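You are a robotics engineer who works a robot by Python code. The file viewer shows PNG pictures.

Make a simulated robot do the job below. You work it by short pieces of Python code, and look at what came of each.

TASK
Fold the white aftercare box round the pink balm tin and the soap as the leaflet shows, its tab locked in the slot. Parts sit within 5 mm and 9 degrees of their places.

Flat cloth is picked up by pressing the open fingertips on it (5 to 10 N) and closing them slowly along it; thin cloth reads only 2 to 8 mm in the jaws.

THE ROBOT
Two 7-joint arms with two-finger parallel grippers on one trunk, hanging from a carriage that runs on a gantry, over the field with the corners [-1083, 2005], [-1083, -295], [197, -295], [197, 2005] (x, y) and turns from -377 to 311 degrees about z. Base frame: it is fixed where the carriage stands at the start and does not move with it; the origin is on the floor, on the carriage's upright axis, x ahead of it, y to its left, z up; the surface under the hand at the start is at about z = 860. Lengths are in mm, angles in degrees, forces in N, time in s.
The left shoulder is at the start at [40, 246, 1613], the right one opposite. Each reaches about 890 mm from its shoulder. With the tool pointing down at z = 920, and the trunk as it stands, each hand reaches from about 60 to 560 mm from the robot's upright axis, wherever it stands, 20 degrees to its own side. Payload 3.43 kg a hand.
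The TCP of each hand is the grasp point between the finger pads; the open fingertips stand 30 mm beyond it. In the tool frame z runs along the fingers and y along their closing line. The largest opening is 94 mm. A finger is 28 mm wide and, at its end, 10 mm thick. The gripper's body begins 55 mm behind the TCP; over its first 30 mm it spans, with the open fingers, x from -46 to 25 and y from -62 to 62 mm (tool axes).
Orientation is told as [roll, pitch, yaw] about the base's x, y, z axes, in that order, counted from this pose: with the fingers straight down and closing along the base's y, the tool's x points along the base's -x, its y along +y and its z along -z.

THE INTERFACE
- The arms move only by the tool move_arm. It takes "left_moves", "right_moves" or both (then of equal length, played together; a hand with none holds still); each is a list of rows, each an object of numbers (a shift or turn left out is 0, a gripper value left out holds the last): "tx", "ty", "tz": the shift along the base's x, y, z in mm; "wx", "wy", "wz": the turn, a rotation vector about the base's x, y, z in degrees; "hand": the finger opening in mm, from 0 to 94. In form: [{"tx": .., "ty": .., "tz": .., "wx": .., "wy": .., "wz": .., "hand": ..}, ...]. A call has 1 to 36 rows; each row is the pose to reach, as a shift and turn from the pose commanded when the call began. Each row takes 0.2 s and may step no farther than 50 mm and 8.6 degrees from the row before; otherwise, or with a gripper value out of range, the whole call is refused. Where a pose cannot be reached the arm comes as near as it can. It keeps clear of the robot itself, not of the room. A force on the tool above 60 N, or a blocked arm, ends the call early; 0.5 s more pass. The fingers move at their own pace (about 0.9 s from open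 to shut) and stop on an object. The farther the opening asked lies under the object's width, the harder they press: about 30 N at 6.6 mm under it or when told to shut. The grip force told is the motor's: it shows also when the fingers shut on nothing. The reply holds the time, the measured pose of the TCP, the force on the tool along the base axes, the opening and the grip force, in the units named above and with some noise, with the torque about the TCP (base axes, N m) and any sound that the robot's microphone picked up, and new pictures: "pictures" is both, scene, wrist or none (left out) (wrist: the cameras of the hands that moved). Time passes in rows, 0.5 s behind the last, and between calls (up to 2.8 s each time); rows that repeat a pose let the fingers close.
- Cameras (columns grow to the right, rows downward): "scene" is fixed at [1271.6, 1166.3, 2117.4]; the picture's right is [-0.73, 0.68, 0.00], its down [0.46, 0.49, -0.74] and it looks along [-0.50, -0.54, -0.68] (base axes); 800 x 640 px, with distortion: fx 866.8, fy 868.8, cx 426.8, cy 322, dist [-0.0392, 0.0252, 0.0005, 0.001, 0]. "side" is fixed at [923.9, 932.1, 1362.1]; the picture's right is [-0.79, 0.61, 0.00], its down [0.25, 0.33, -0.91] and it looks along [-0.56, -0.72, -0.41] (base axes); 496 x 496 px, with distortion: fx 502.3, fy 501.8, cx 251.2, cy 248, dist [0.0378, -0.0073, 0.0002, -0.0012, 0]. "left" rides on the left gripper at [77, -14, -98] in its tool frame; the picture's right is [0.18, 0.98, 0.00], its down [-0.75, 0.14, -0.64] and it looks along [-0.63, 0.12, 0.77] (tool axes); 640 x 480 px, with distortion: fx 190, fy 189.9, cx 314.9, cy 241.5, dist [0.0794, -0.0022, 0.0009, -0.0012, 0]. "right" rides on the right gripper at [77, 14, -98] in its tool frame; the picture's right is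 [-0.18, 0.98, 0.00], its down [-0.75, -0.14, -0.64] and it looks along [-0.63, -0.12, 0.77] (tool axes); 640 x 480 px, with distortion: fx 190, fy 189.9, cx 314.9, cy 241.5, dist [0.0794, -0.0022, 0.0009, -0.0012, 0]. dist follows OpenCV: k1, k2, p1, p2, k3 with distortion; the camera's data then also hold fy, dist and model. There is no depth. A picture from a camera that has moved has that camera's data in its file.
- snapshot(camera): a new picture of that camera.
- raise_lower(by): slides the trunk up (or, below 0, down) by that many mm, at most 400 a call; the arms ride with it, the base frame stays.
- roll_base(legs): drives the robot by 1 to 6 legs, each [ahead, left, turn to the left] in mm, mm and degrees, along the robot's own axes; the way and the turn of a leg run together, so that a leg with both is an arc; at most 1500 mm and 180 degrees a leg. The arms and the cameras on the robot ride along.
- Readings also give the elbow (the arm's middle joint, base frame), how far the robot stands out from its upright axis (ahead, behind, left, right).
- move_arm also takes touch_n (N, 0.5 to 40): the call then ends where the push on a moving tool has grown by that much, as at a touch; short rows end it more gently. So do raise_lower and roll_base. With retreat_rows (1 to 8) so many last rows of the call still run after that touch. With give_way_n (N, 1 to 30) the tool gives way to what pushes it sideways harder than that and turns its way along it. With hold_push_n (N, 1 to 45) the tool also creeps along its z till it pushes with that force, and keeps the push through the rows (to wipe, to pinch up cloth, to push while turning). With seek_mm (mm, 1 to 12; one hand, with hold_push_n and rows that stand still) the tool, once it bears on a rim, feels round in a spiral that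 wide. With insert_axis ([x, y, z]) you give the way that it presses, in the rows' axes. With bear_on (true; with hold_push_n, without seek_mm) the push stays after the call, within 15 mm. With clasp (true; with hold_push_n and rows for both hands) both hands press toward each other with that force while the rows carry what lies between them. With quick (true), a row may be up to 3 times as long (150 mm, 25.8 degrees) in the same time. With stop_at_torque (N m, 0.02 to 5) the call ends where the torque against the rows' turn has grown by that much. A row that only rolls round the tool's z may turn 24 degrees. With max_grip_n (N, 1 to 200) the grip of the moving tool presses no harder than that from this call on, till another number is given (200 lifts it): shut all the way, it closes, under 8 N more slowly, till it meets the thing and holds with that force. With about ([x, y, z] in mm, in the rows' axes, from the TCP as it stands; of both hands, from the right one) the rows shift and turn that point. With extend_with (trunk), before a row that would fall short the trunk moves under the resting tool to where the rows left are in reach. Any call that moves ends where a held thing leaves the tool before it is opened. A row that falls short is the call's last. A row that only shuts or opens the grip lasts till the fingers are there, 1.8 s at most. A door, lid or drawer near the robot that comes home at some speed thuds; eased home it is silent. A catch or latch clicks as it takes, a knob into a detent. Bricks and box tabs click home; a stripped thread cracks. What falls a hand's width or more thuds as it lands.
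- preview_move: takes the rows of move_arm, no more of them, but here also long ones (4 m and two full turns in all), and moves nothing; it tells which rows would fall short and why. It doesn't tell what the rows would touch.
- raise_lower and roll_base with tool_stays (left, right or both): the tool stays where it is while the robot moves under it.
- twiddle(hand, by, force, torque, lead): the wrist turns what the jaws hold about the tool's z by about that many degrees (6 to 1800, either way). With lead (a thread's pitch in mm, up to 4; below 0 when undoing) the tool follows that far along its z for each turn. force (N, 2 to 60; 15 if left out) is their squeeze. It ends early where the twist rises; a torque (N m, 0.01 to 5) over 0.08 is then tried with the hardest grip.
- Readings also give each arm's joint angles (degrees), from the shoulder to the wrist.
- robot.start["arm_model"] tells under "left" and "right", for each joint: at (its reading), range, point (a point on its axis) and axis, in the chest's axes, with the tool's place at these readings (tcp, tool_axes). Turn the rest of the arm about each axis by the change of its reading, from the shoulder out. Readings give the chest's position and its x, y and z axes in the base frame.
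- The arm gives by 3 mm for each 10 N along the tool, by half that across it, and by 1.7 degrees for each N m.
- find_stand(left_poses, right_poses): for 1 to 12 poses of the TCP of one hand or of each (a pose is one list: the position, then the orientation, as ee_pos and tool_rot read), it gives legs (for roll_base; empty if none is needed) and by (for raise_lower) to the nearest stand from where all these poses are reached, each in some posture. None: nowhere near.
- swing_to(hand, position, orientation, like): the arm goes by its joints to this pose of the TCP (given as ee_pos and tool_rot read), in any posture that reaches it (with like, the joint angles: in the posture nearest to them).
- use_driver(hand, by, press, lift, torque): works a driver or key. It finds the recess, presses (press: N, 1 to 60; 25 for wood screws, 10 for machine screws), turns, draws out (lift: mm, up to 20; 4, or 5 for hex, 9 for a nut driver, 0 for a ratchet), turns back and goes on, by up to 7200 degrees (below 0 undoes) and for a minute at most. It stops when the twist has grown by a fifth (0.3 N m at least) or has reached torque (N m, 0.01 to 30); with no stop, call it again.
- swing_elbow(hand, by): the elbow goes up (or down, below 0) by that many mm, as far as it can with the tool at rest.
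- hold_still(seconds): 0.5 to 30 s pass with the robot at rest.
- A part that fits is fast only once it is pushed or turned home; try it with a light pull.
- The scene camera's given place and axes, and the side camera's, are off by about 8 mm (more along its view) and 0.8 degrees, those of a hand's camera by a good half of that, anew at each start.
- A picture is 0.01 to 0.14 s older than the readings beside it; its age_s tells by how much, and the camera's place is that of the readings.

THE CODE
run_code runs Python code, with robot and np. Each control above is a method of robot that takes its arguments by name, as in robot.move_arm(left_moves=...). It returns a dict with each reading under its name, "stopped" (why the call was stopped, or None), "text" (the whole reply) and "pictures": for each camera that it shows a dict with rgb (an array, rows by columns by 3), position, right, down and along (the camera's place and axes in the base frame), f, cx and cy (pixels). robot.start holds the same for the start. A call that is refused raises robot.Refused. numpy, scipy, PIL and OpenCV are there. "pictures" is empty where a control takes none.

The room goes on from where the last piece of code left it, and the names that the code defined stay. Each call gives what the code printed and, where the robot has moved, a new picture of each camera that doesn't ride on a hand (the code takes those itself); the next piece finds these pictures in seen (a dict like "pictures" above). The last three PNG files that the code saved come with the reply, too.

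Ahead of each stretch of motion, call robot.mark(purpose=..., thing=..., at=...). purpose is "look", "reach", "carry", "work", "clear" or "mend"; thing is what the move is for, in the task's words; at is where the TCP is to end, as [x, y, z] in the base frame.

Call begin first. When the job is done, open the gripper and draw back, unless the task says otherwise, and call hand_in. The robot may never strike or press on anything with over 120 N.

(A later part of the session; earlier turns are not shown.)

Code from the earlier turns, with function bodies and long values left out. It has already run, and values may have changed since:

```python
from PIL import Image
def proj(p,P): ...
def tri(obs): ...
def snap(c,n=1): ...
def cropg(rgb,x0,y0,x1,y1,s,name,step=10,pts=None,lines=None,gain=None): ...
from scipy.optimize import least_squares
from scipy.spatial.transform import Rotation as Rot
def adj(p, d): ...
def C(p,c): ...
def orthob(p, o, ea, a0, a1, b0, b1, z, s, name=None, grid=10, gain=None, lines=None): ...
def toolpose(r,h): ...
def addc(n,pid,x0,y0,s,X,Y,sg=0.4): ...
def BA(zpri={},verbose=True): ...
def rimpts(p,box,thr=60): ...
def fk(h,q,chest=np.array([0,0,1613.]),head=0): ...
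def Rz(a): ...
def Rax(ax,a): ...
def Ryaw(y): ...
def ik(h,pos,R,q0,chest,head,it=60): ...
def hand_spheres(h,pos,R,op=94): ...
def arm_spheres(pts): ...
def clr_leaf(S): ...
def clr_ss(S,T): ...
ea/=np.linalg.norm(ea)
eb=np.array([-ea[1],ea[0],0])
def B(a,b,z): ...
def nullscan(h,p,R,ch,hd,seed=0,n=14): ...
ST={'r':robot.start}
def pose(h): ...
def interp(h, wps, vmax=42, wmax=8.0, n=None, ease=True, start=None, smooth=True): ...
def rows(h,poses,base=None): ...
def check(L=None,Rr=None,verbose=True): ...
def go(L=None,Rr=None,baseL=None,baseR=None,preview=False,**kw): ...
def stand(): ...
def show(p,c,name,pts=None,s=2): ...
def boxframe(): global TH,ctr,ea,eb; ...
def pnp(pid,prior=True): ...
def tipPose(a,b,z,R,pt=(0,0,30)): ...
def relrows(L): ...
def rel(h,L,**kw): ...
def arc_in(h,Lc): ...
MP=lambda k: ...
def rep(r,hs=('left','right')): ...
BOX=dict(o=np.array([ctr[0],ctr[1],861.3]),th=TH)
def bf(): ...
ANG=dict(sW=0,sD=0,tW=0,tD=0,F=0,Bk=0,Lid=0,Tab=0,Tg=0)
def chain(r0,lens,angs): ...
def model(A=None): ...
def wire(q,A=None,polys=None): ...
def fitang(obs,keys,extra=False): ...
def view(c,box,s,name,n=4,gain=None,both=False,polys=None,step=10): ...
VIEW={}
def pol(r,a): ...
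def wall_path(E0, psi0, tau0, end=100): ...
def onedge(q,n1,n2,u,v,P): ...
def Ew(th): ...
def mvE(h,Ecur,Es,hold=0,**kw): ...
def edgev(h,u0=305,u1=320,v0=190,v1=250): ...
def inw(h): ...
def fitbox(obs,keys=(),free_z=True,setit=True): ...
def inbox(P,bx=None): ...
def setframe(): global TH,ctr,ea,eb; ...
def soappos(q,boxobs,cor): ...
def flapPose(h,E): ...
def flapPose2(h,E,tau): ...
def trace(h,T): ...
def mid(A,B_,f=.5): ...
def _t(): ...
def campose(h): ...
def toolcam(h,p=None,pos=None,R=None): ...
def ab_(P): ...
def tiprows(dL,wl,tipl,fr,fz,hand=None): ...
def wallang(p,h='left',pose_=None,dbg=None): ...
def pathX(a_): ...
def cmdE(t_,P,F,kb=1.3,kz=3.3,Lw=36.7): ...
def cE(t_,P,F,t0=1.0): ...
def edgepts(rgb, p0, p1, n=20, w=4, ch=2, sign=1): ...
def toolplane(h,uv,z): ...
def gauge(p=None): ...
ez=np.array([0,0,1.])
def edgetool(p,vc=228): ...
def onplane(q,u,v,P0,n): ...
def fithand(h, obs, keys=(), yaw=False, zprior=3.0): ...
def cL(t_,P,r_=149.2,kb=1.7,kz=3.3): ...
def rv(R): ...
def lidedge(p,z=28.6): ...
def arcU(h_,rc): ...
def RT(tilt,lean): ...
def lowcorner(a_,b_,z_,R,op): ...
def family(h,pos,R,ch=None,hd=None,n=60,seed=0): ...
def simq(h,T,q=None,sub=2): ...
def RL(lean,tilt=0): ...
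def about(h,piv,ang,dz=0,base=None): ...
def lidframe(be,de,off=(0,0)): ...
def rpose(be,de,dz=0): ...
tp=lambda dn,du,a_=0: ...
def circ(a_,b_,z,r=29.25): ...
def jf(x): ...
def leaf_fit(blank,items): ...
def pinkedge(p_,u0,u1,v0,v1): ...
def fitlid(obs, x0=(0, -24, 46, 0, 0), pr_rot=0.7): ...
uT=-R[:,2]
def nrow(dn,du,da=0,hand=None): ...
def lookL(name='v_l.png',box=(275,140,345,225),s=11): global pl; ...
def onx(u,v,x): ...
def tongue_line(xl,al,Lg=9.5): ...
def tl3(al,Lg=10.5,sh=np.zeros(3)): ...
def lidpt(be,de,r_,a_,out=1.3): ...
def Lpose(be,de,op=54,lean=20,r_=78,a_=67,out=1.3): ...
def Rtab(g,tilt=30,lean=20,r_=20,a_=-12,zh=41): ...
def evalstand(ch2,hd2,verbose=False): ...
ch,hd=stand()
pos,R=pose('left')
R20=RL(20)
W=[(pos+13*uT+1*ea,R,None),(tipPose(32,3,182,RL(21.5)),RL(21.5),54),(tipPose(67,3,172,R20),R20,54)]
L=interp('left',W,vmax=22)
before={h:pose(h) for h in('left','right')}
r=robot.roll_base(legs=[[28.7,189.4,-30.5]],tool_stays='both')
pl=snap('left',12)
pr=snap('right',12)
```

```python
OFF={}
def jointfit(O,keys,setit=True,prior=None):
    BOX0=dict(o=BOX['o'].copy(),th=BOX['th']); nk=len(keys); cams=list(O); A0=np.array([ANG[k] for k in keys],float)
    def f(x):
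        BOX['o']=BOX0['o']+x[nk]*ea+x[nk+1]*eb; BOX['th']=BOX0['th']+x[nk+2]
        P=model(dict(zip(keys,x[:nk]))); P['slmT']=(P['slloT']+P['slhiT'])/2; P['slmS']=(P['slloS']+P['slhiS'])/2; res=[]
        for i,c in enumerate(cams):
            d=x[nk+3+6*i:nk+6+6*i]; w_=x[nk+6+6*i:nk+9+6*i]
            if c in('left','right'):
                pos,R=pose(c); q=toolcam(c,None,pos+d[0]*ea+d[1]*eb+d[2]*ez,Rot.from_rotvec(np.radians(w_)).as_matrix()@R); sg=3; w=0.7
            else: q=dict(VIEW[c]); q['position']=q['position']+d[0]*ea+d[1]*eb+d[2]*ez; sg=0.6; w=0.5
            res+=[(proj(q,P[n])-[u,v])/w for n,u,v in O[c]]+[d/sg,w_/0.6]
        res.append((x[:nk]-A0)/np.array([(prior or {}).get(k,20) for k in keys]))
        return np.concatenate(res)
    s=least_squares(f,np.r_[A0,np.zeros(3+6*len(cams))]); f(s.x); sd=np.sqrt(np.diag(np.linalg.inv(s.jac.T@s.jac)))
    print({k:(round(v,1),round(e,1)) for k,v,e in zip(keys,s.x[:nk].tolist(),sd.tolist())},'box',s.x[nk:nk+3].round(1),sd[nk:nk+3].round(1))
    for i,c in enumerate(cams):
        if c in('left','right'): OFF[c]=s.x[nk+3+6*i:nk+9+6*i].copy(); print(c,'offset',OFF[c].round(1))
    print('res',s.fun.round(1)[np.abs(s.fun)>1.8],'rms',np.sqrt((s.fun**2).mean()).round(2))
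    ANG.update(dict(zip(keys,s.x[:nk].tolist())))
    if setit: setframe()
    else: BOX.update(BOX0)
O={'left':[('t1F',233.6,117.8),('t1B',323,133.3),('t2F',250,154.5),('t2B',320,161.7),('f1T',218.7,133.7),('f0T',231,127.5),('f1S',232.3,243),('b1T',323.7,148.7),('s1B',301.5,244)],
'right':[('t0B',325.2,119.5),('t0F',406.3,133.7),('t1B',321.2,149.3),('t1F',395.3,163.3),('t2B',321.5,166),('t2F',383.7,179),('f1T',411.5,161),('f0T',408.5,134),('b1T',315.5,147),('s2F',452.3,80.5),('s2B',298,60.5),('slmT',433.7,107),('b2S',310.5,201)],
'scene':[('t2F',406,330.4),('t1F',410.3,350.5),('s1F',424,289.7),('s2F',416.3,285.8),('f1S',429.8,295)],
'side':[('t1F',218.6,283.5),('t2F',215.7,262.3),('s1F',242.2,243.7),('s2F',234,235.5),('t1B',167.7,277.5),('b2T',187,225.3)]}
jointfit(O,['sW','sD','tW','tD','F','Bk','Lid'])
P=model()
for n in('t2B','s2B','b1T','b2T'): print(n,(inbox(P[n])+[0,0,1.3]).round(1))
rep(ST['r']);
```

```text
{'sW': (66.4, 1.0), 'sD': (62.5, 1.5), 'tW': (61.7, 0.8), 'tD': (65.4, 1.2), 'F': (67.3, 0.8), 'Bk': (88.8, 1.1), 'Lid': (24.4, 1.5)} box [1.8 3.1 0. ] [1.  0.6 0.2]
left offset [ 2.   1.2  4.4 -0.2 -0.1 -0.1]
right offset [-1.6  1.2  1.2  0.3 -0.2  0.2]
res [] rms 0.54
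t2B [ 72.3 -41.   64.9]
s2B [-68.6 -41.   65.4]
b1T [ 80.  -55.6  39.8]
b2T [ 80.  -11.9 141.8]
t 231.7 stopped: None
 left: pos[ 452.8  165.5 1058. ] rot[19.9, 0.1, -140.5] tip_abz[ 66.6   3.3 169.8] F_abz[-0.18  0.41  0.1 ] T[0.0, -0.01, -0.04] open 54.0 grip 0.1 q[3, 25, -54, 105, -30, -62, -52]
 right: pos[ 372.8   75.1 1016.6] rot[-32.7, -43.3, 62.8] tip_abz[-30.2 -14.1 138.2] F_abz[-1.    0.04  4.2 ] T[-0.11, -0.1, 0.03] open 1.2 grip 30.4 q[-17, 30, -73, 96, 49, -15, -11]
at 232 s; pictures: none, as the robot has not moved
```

```python
pR,RR=pose('right'); piv=B(0,-56.8,38.6)
fr=[.1,.3,.52,.74,.92,1.]
Rr=[about('right',piv,-19*f) for f in fr]
OFFL=np.array([1.5,1.0,1.5])
def offL(x): return (x[0]-OFFL[0]*ea-OFFL[1]*eb-OFFL[2]*ez,)+tuple(x[1:])
W=[offL(Lpose(89,36,op=60,r_=120,out=22)),offL(Lpose(89,43,op=60,r_=92,out=13)),offL(Lpose(89,43,op=60,r_=78,out=7))]
L=interp('left',W,vmax=20,n=7)
for i,x_ in enumerate(L):
    f=(fr+[1])[i]; Pm=model(dict(Lid=24.4+19*f)); print((inbox(x_[0]+x_[1]@np.array([0,30,30.]))+[0,0,1.3]).round(1),(inbox(Pm['b2T'])+[0,0,1.3]).round(1))
check(L,Rr); trace('right',Rr[-1:])
robot.mark(purpose='work',thing='lid of the aftercare box',at=[float(v) for v in Rr[-1][0]])
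r=go(L,Rr)
ANG.update(Lid=43.4,sD=75,tD=75)
view('side',(150,150,290,310),6,'v_side.png',n=8)
pl=snap('left',8); q=toolcam('left',pl); Image.fromarray(cropg(pl['rgb'],170,80,420,290,5,None,step=10,lines=wire(q,None,None))).save('v_l.png')
pr=snap('right',8); q=toolcam('right',pr); Image.fromarray(cropg(pr['rgb'],260,0,520,230,4.5,None,step=10,lines=wire(q,None,None))).save('v_r.png')
```

```text
[ 66.4 -18.6 173.5] [ 80.   -8.5 140.3]
[ 65.8  -9.2 160.8] [ 80.   -1.9 137. ]
[ 65.5  -5.5 147.2] [ 80.    5.  132.8]
[ 65.5  -4.9 132.1] [ 80.   11.6 128.1]
[ 65.5  -4.6 116.7] [ 80.   16.8 124. ]
[ 65.5  -7.1 105.9] [ 80.  19. 122.]
[ 65.5  -9.5 100.9] [ 80.  19. 122.]
rows 7 clear leafL/leafR/arms [ 95. 125.  64.] ikerr 0.1 margin 19 q {'left': [5.0, 25.0, -63.0, 92.0, -16.0, -50.0, -60.0], 'right': [-18.0, 15.0, -76.0, 75.0, 65.0, -3.0, -25.0]}
[-18, 15, -76, 76, 65, -3, -25] 0.1 [ 109. -155. 1300.]
t 233.6 stopped: None
 left: pos[442.5 176.6 979.2] rot[19.9, 0.0, -141.0] tip_abz[65.5 18.4 91. ] F_abz[-0.86 -0.59  0.1 ] T[0.02, 0.0, -0.01] open 60.0 grip 0.2 q[5, 25, -64, 92, -16, -50, -59]
 right: pos[348.7 103.  994.1] rot[-53.7, -33.5, 76.2] tip_abz[-31.3  17.3 119.3] F_abz[-0.56 -0.06  0.5 ] T[0.05, -0.07, -0.02] open 1.2 grip 29.7 q[-19, 15, -75, 76, 64, -3, -25]
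["left joints allow a turn about the tool's z of: [190.0, -140.0]", "right joints allow a turn about the tool's z of: [230.0, -160.0]"]
at 234 s; pictures: scene, side, v_side.png, v_l.png, v_r.png
```

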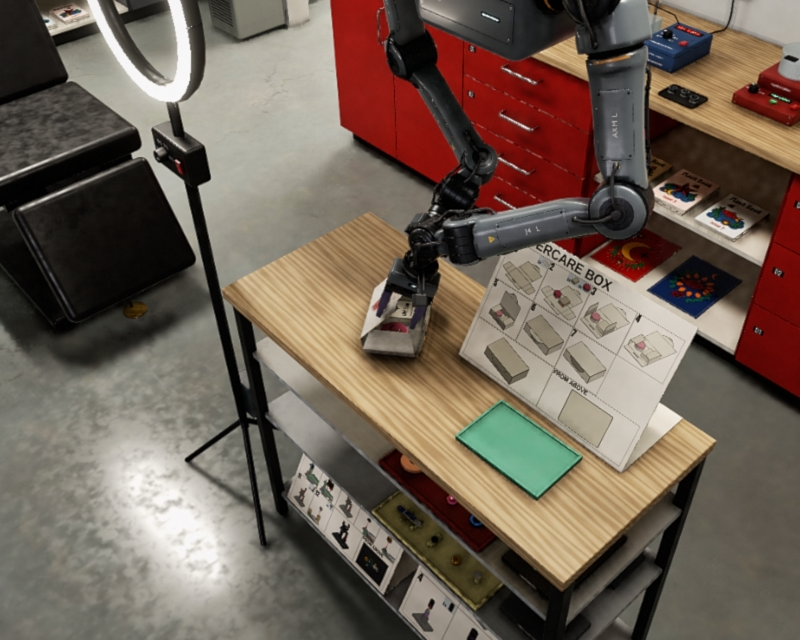

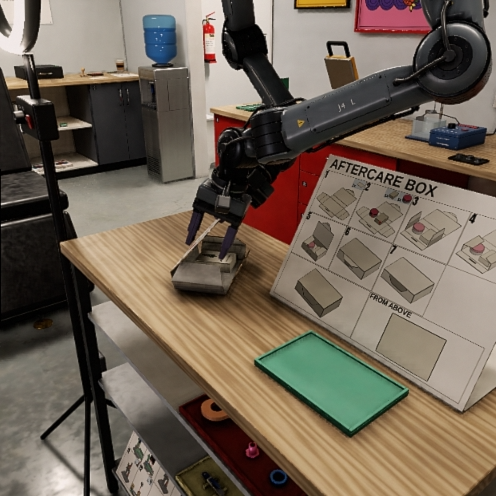

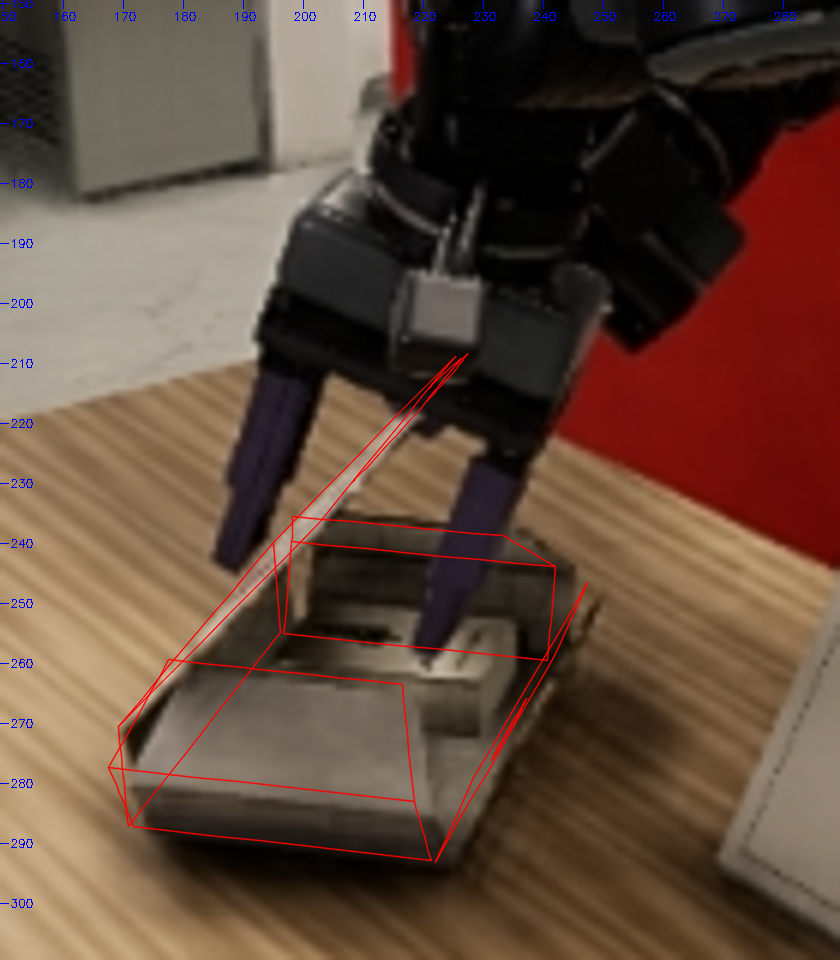

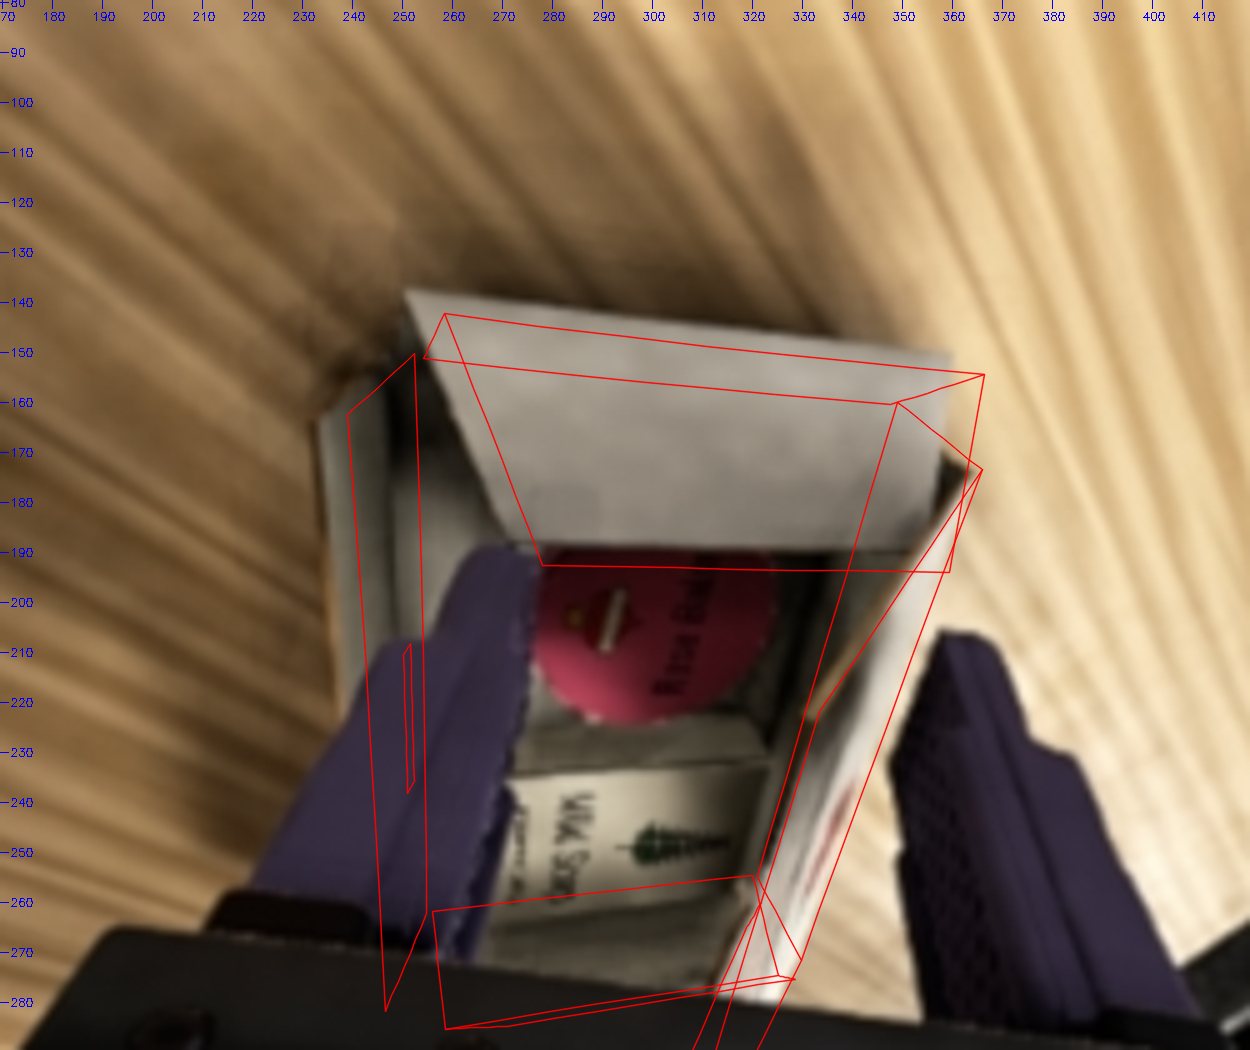

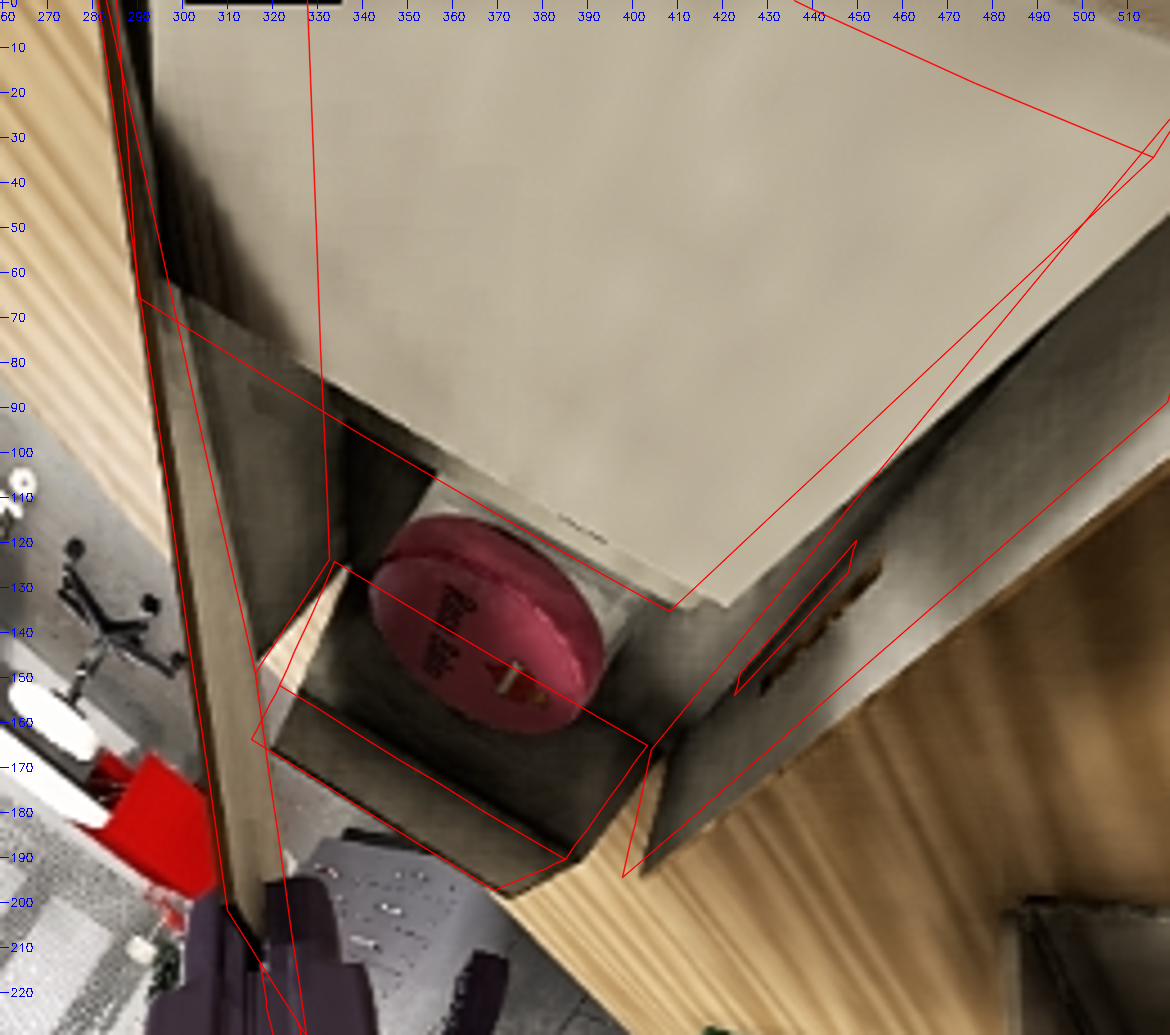

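```python
O={'left':[('t1F',250.9,138),('t1B',359.4,151),('t2F',272.5,188),('f1T',232.7,163.5),('b1T',363.5,173.5),('b2T',331,222.5)],
'right':[('t0B',337,125),('t0F',406.5,167.5),('t1F',387.5,191),('t2F',373.5,199),('t2B',319.5,166),('f1T',402,194.3),('b1T',316.5,146.5),('s2F',421,134.3),('s2B',294.5,61),('slmT',429,153),('slmS',455.3,124.5),('b2S',310.5,201)],
'side':[('t1F',221,283.7),('s1F',245,244),('f1S',249.7,247.7),('t1B',169.8,278.5),('t0F',223.7,293.5)]}
ANG.update(Bk=81,Lid=51)
jointfit(O,['sW','sD','tW','tD','F','Bk','Lid'])
P=model()
for n in('t2B','s2B','b1T','b2T'): print(n,(inbox(P[n])+[0,0,1.3]).round(1))
pos,R=pose('left'); c=pos+R@np.array([0,30,30.])+OFF['left'][0]*ea+OFF['left'][1]*eb+OFF['left'][2]*ez
h,l=lidframe(ANG['Bk'],ANG['Lid']); l=np.radians(l); d=-np.cos(l)*eb+np.sin(l)*ez; n=-np.sin(l)*eb-np.cos(l)*ez
print('rear tip: r',(c-h)@d,'out',(c-h)@n,'a',(c-h)@ea)
```

```text
{'sW': (60.6, 0.9), 'sD': (75.7, 1.8), 'tW': (56.3, 0.7), 'tD': (78.0, 1.3), 'F': (67.3, 0.8), 'Bk': (81.3, 0.9), 'Lid': (50.6, 1.2)} box [-1.2  5.4 -0.2] [1.3 0.8 0.3]
left offset [ 1.7  0.6  3.5 -0.4  0.2 -0.3]
right offset [-1.4  0.1  0.7  0.2 -0.1  0.1]
res [-2.3 -2. ] rms 0.71
t2B [ 71.4 -41.   59.9]
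s2B [-68.1 -41.   60.3]
b1T [ 80.  -60.6  39.4]
b2T [ 80.   13.5 122. ]
rear tip: r 79.52259245323556 out 9.219459262442074 a 68.35425454984271
at 234 s; pictures: none, as the robot has not moved
```

```python
pos,R=pose('left'); nl=n.copy(); dl=d.copy()
def vrow(v,hand=None,w=None): return (v@ea,v@eb,v[2],w,hand)
sh=-4*R[:,1]
robot.mark(purpose='reach',thing='lid of the aftercare box',at=[float(v) for v in pos+sh-7*nl])
r=rel('left',[vrow(sh*0.3-1*nl,68),vrow(sh*0.8-2*nl,68),vrow(sh-3*nl,68)])
r=rel('left',[vrow(-2.5*nl),vrow(-5*nl),vrow(-7.5*nl)],touch_n=1.5)
pl=snap('left',8); Image.fromarray(cropg(pl['rgb'],200,110,420,290,5,None,step=10)).save('v_l.png')
view('side',(160,200,260,300),9,'v_side.png',n=8,step=5)
```

```text
t 234.5 stopped: None
 left: pos[439.2 182.6 975.6] rot[19.9, 0.0, -141.0] tip_abz[67.8 19.9 87.4] F_abz[ 0.17 -0.27  0.4 ] T[0.01, 0.01, 0.0] open 68.2 grip 0.2 q[5, 26, -64, 92, -15, -50, -60]
 right: pos[348.8 103.  994.1] rot[-53.5, -33.5, 76.1] tip_abz[-30.1  11.8 119.2] F_abz[-0.75 -0.29  1.5 ] T[-0.02, -0.03, -0.04] open 1.2 grip 30.0 q[-19, 15, -75, 76, 64, -3, -25]
t 235.8 stopped: stopped in row 3 (left hand): the force on the tool changed by as much
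 left: pos[436.  183.  972.8] rot[20.0, 0.0, -140.9] tip_abz[65.6 22.2 84.6] F_abz[-0.15 -1.3   0.1 ] T[-0.01, 0.0, -0.02] open 68.3 grip 0.3 q[5, 26, -64, 91, -15, -49, -60]
 right: pos[348.8 103.  994.2] rot[-53.6, -33.6, 76.1] tip_abz[-30.1  11.7 119.4] F_abz[-0.53  0.94  1.  ] T[0.08, -0.01, -0.01] open 1.2 grip 30.1 q[-19, 15, -75, 76, 64, -3, -25]
at 236 s; pictures: scene, side, v_l.png, v_side.png
```

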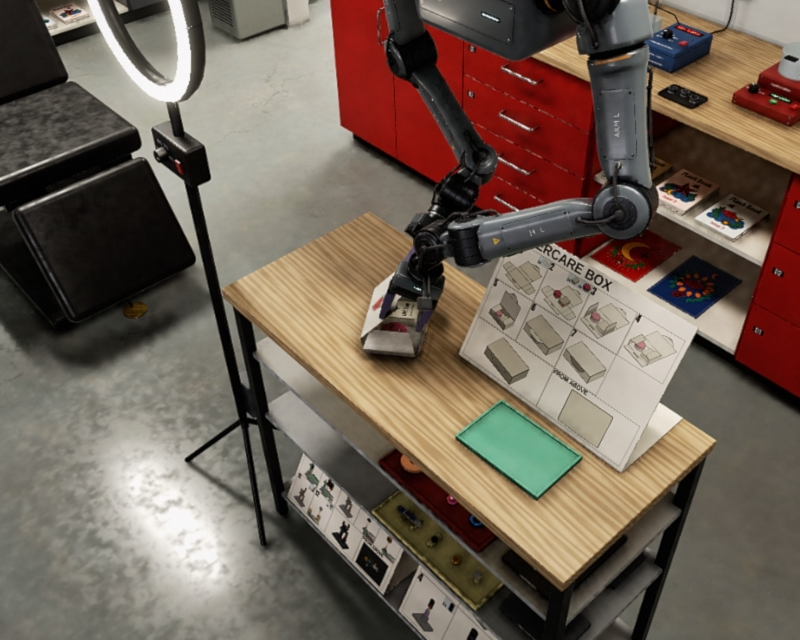

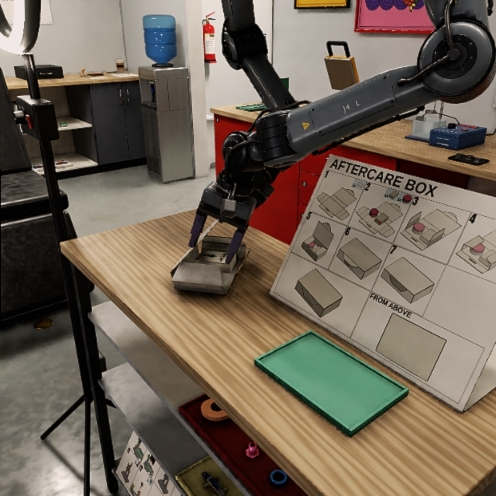

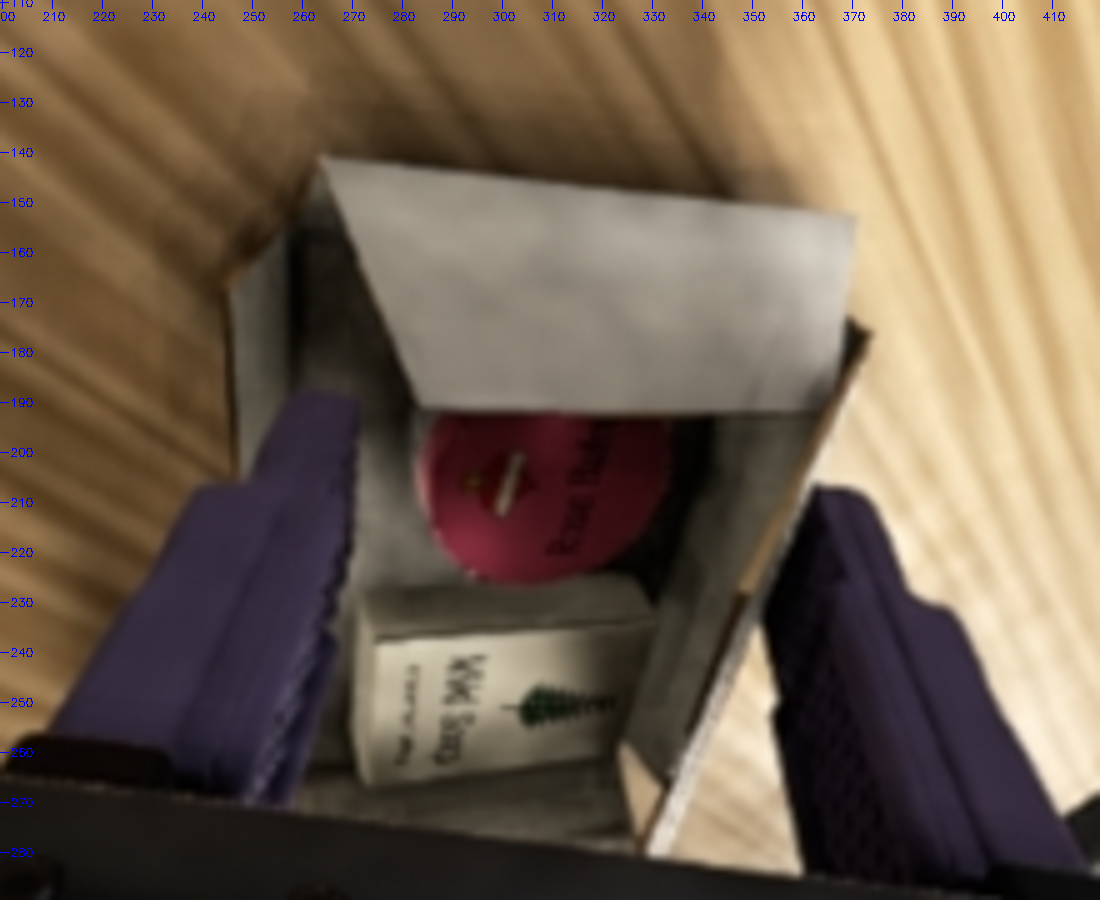

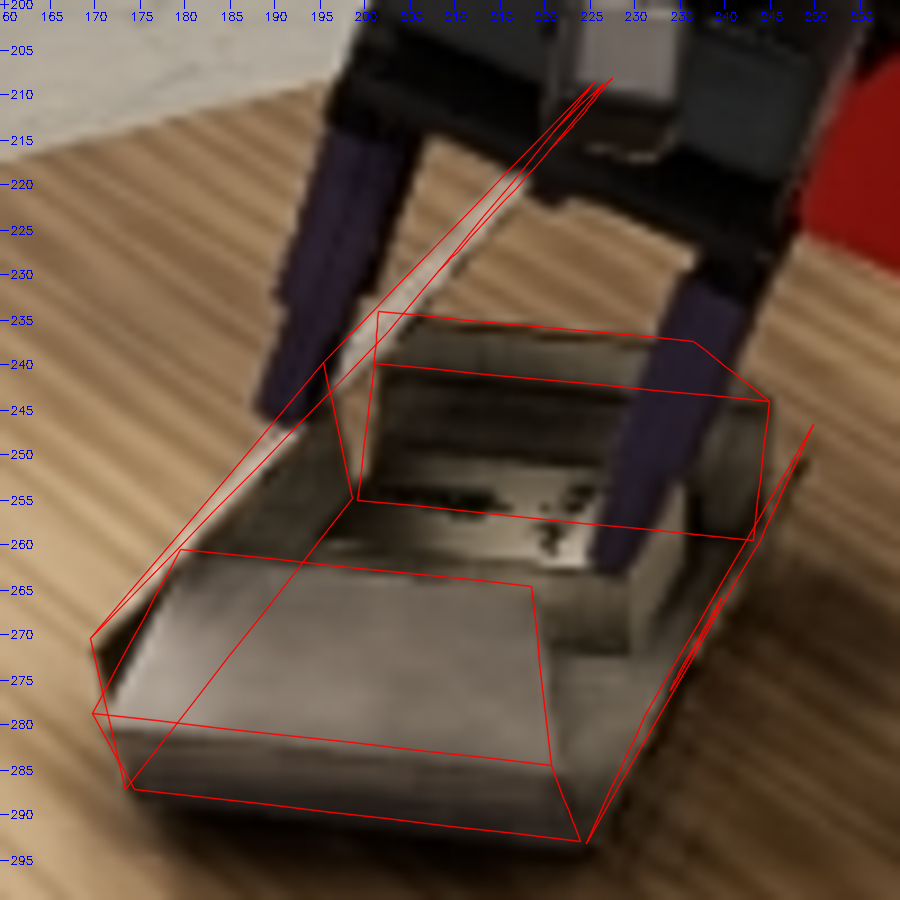

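```python
pR,RR=pose('right'); zt_=RR[:,2]
robot.mark(purpose='clear',thing='tab of the aftercare box',at=[float(v) for v in pR-36*zt_])
r=rel('right',[vrow(0*zt_,20),vrow(-6*zt_,20),vrow(-22*zt_,20),vrow(-36*zt_,20)])
pl=snap('left',8); Image.fromarray(cropg(pl['rgb'],200,110,420,290,5,None,step=10)).save('v_l.png')
view('side',(160,200,260,300),9,'v_side.png',n=8,step=5)
pr=snap('right',8); Image.fromarray(cropg(pr['rgb'],260,0,520,270,4,None,step=10)).save('v_r.png')
```

```text
t 237.4 stopped: None
 left: pos[436.2 182.8 973.2] rot[20.2, 0.0, -141.0] tip_abz[65.6 21.8 85. ] F_abz[-0.86 -1.23  0.9 ] T[-0.08, -0.04, -0.02] open 68.2 grip 0.5 q[5, 26, -64, 92, -15, -49, -60]
 right: pos[ 316.8  100.3 1012.4] rot[-53.6, -33.6, 76.1] tip_abz[-56.7  29.7 137.6] F_abz[ 0.2  -0.55 -0.4 ] T[-0.01, 0.01, 0.01] open 20.2 grip 0.1 q[-22, 17, -77, 80, 68, -2, -27]
at 237 s; pictures: scene, side, v_l.png, v_side.png, v_r.png
```

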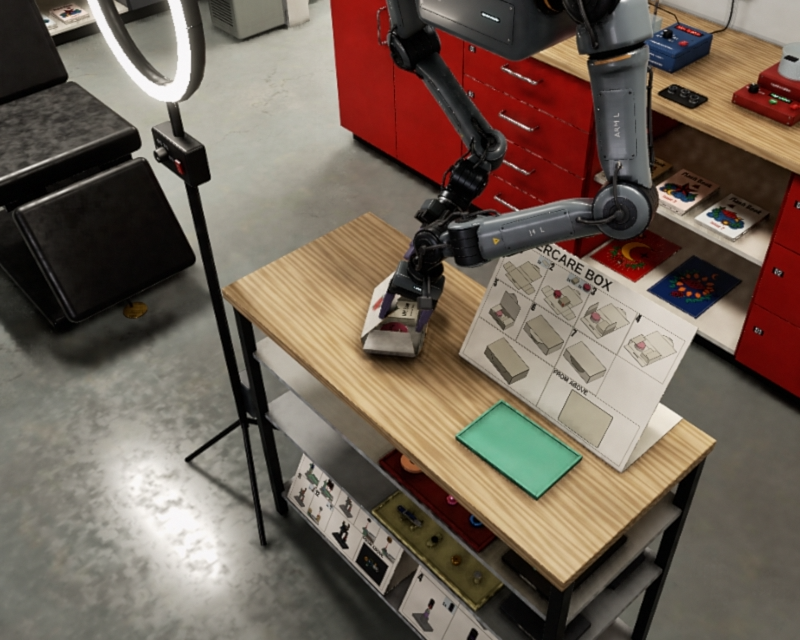

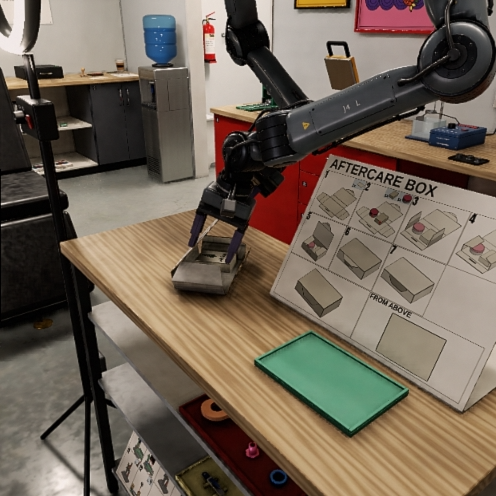

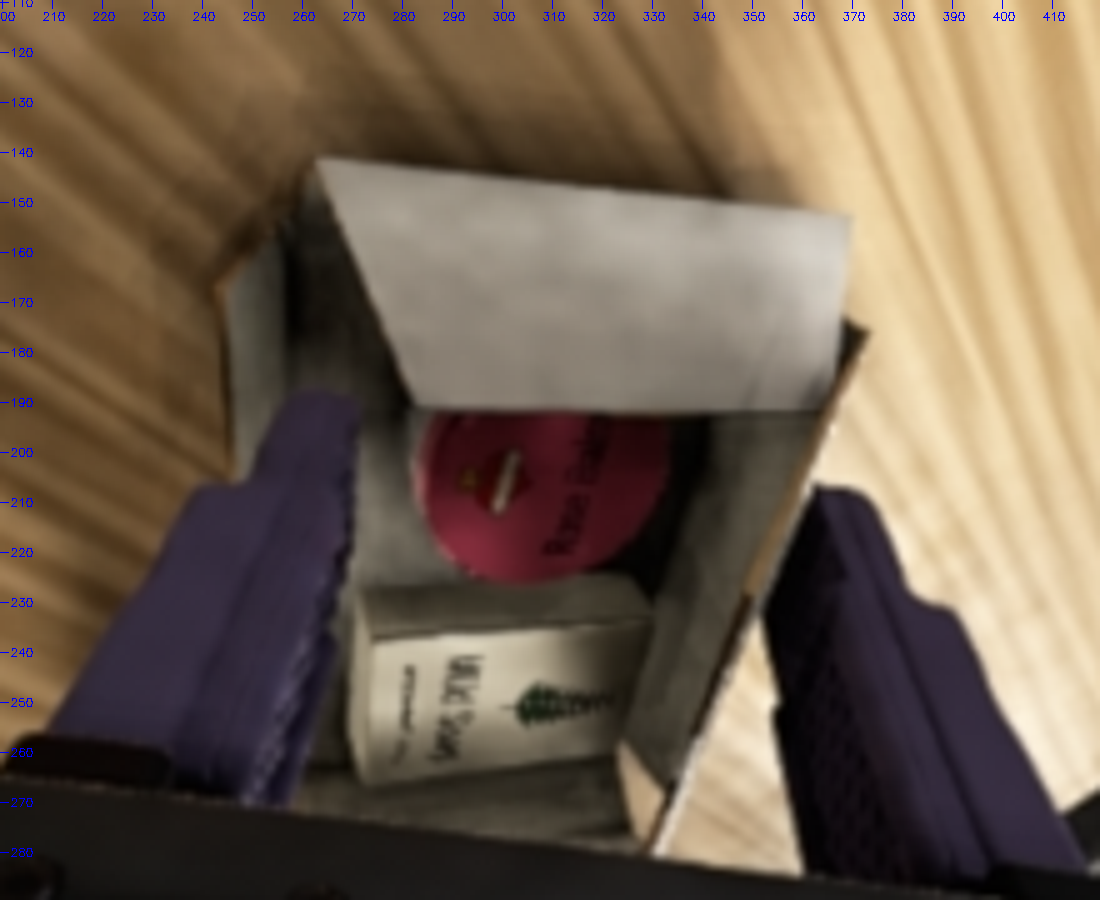

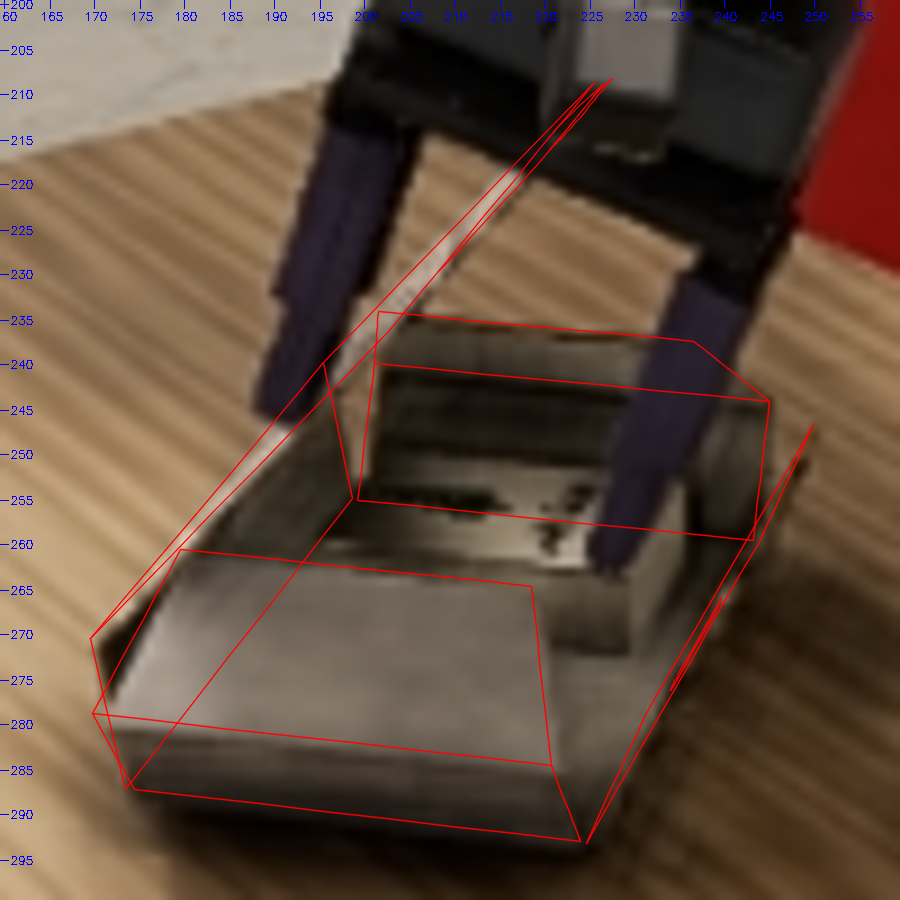

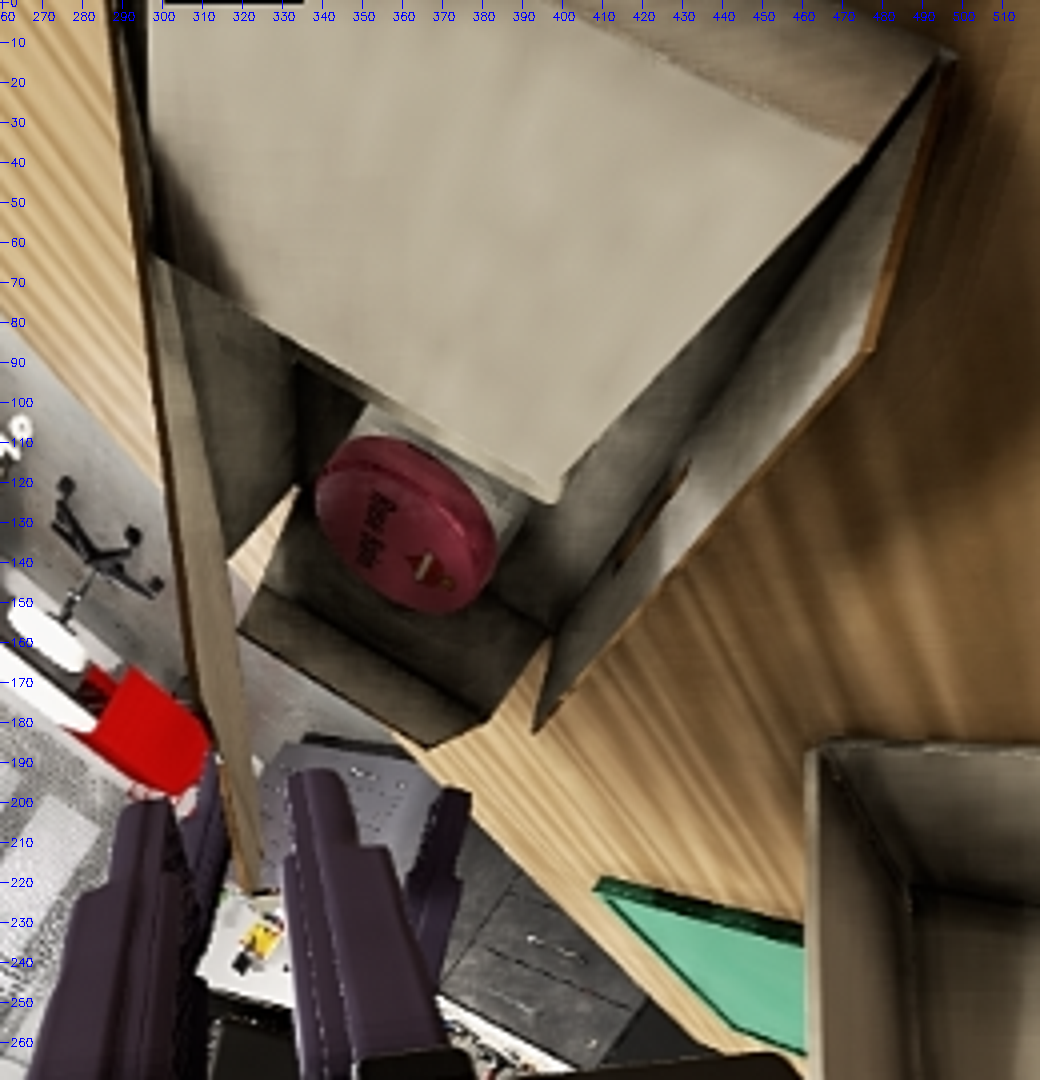

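```python
pr=snap('right',24); Image.fromarray(cropg(pr['rgb'],300,178,345,232,18,None,step=2)).save('v_r.png')
pos,R=pose('left')
def conpt(be,la,r_=80): return lidpt(be,la-be,r_,0)
c0=conpt(81.3,132)
seq=[(80.8,135),(80,142),(79.5,150),(80,158),(81.5,165),(83.5,171),(85.5,175),(86,176)]
L=[(pos+conpt(*s_)-c0,R,None) for s_ in seq]
for x_ in L: print((inbox(x_[0]+R@np.array([0,34,30.]))+[0,0,1.3]+OFFL).round(1),(inbox(x_[0]+R@np.array([0,-34,30.]))+[0,0,1.3]+OFFL).round(1))
pR,RR=pose('right'); RW=RT(30,20); CP=np.array([12,-9,29.])
W=[(tipPose(-66,52,132,RT(43,36),CP),RT(43,36),0),(tipPose(-42,68,104,RT(36,27),CP),RT(36,27),0),(tipPose(-14,72,72,RW,CP),RW,0)]
Rr=[(pR,RR,None)]*1+interp('right',W,vmax=20,n=8)
for i,x_ in enumerate(Rr):
    be,la=seq[min(i,7)]; Pm=model(dict(Bk=be,Lid=la-be)); print((inbox(x_[0]+x_[1]@CP)+[0,0,1.3]).round(1),(inbox(Pm['b2S'])+[0,0,1.3]).round(1),(inbox(Pm['tb2S'])+[0,0,1.3]).round(1))
check(L,Rr); trace('right',Rr[-1:])
```

```text
[67.2 -6.3 95.4] [67.1 57.5 71.9]
[67.2 -0.3 88.1] [67.1 63.5 64.6]
[67.2  5.8 78.9] [67.1 69.6 55.4]
[67.2 11.2 69. ] [67.1 75.  45.5]
[67.2 15.4 59.9] [67.1 79.2 36.5]
[67.2 18.6 52. ] [67.1 82.4 28.5]
[67.2 20.7 46.6] [67.1 84.5 23.1]
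[67.2 21.2 45.2] [67.1 85.  21.7]
[-65.4  17.5 137.5] [-80.   17.5 117.8] [-26.   36.6 136.9]
[-67.8  29.4 136.3] [-80.   26.  107.6] [-26.   47.3 124.2]
[-68.   47.  133.4] [-80.   34.3  94.7] [-26.   57.7 108.2]
[-60.8  57.9 127.3] [-80.   41.4  80.8] [-26.   66.5  90.9]
[-49.2  64.8 113.2] [-80.   46.7  68.1] [-26.   72.8  75.1]
[-38.   69.4  99.4] [-80.   50.5  56.9] [-26.   77.1  61.1]
[-26.7  71.9  86.6] [-80.   52.8  49.4] [-26.   79.7  51.7]
[-18.   72.3  76.7] [-80.   53.2  47.4] [-26.   80.2  49.3]
[-14.  72.  72.] [-80.   53.2  47.4] [-26.   80.2  49.3]
rows 9 clear leafL/leafR/arms [40. 44. 23.] ikerr 0.1 margin 16 q {'left': [4.0, 26.0, -68.0, 83.0, -8.0, -40.0, -63.0], 'right': [-20.0, 5.0, -67.0, 76.0, 52.0, -26.0, -21.0]}
[-20, 5, -68, 76, 52, -27, -20] 0.0 [ 104.  -98. 1296.]
at 237 s; pictures: v_r.png
```

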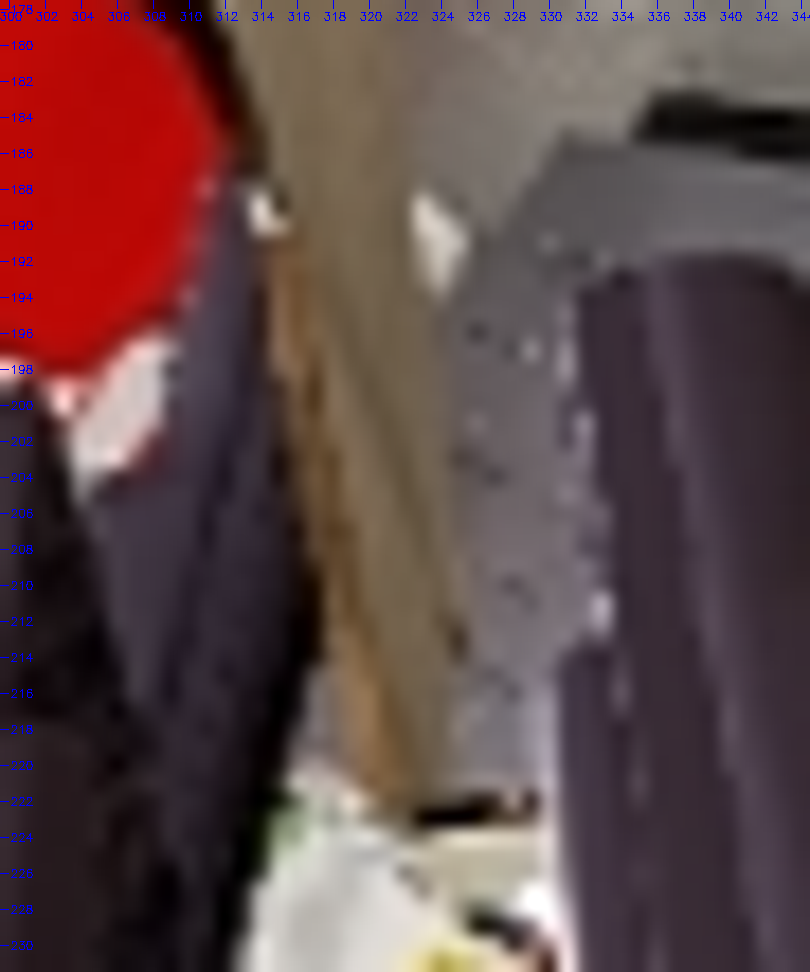

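```python
robot.mark(purpose='work',thing='lid of the aftercare box',at=[float(v) for v in L[-1][0]])
r=go(L,Rr)
ANG.update(Bk=86,Lid=90,sW=50,sD=115,tW=48,tD=115,Tg=90)
view('side',(155,215,275,305),8,'v_side.png',n=12,step=5)
pl=snap('left',12); Image.fromarray(cropg(pl['rgb'],220,110,460,290,5,None,step=10)).save('v_l.png')
pr=snap('right',12); Image.fromarray(cropg(pr['rgb'],120,40,420,280,4,None,step=10)).save('v_r.png')
```

```text
t 239.6 stopped: None
 left: pos[417.  208.5 920.8] rot[19.7, -0.1, -141.1] tip_abz[66.8 54.1 32.6] F_abz[0.15 1.3  3.8 ] T[0.07, 0.03, 0.01] open 68.5 grip 1.0 q[4, 26, -68, 83, -9, -40, -63]
 right: pos[335.6 174.8 956.6] rot[-22.8, -28.0, 50.1] tip_abz[-2.7 80.3 72.2] F_abz[0.13 0.16 0.4 ] T[0.0, 0.02, -0.02] open 0.0 grip 22.9 q[-20, 5, -67, 76, 52, -26, -20]
["left joints allow a turn about the tool's z of: [180.0, -150.0]", "right joints allow a turn about the tool's z of: [90.0, -320.0]"]
at 240 s; pictures: scene, side, v_side.png, v_l.png, v_r.png
```

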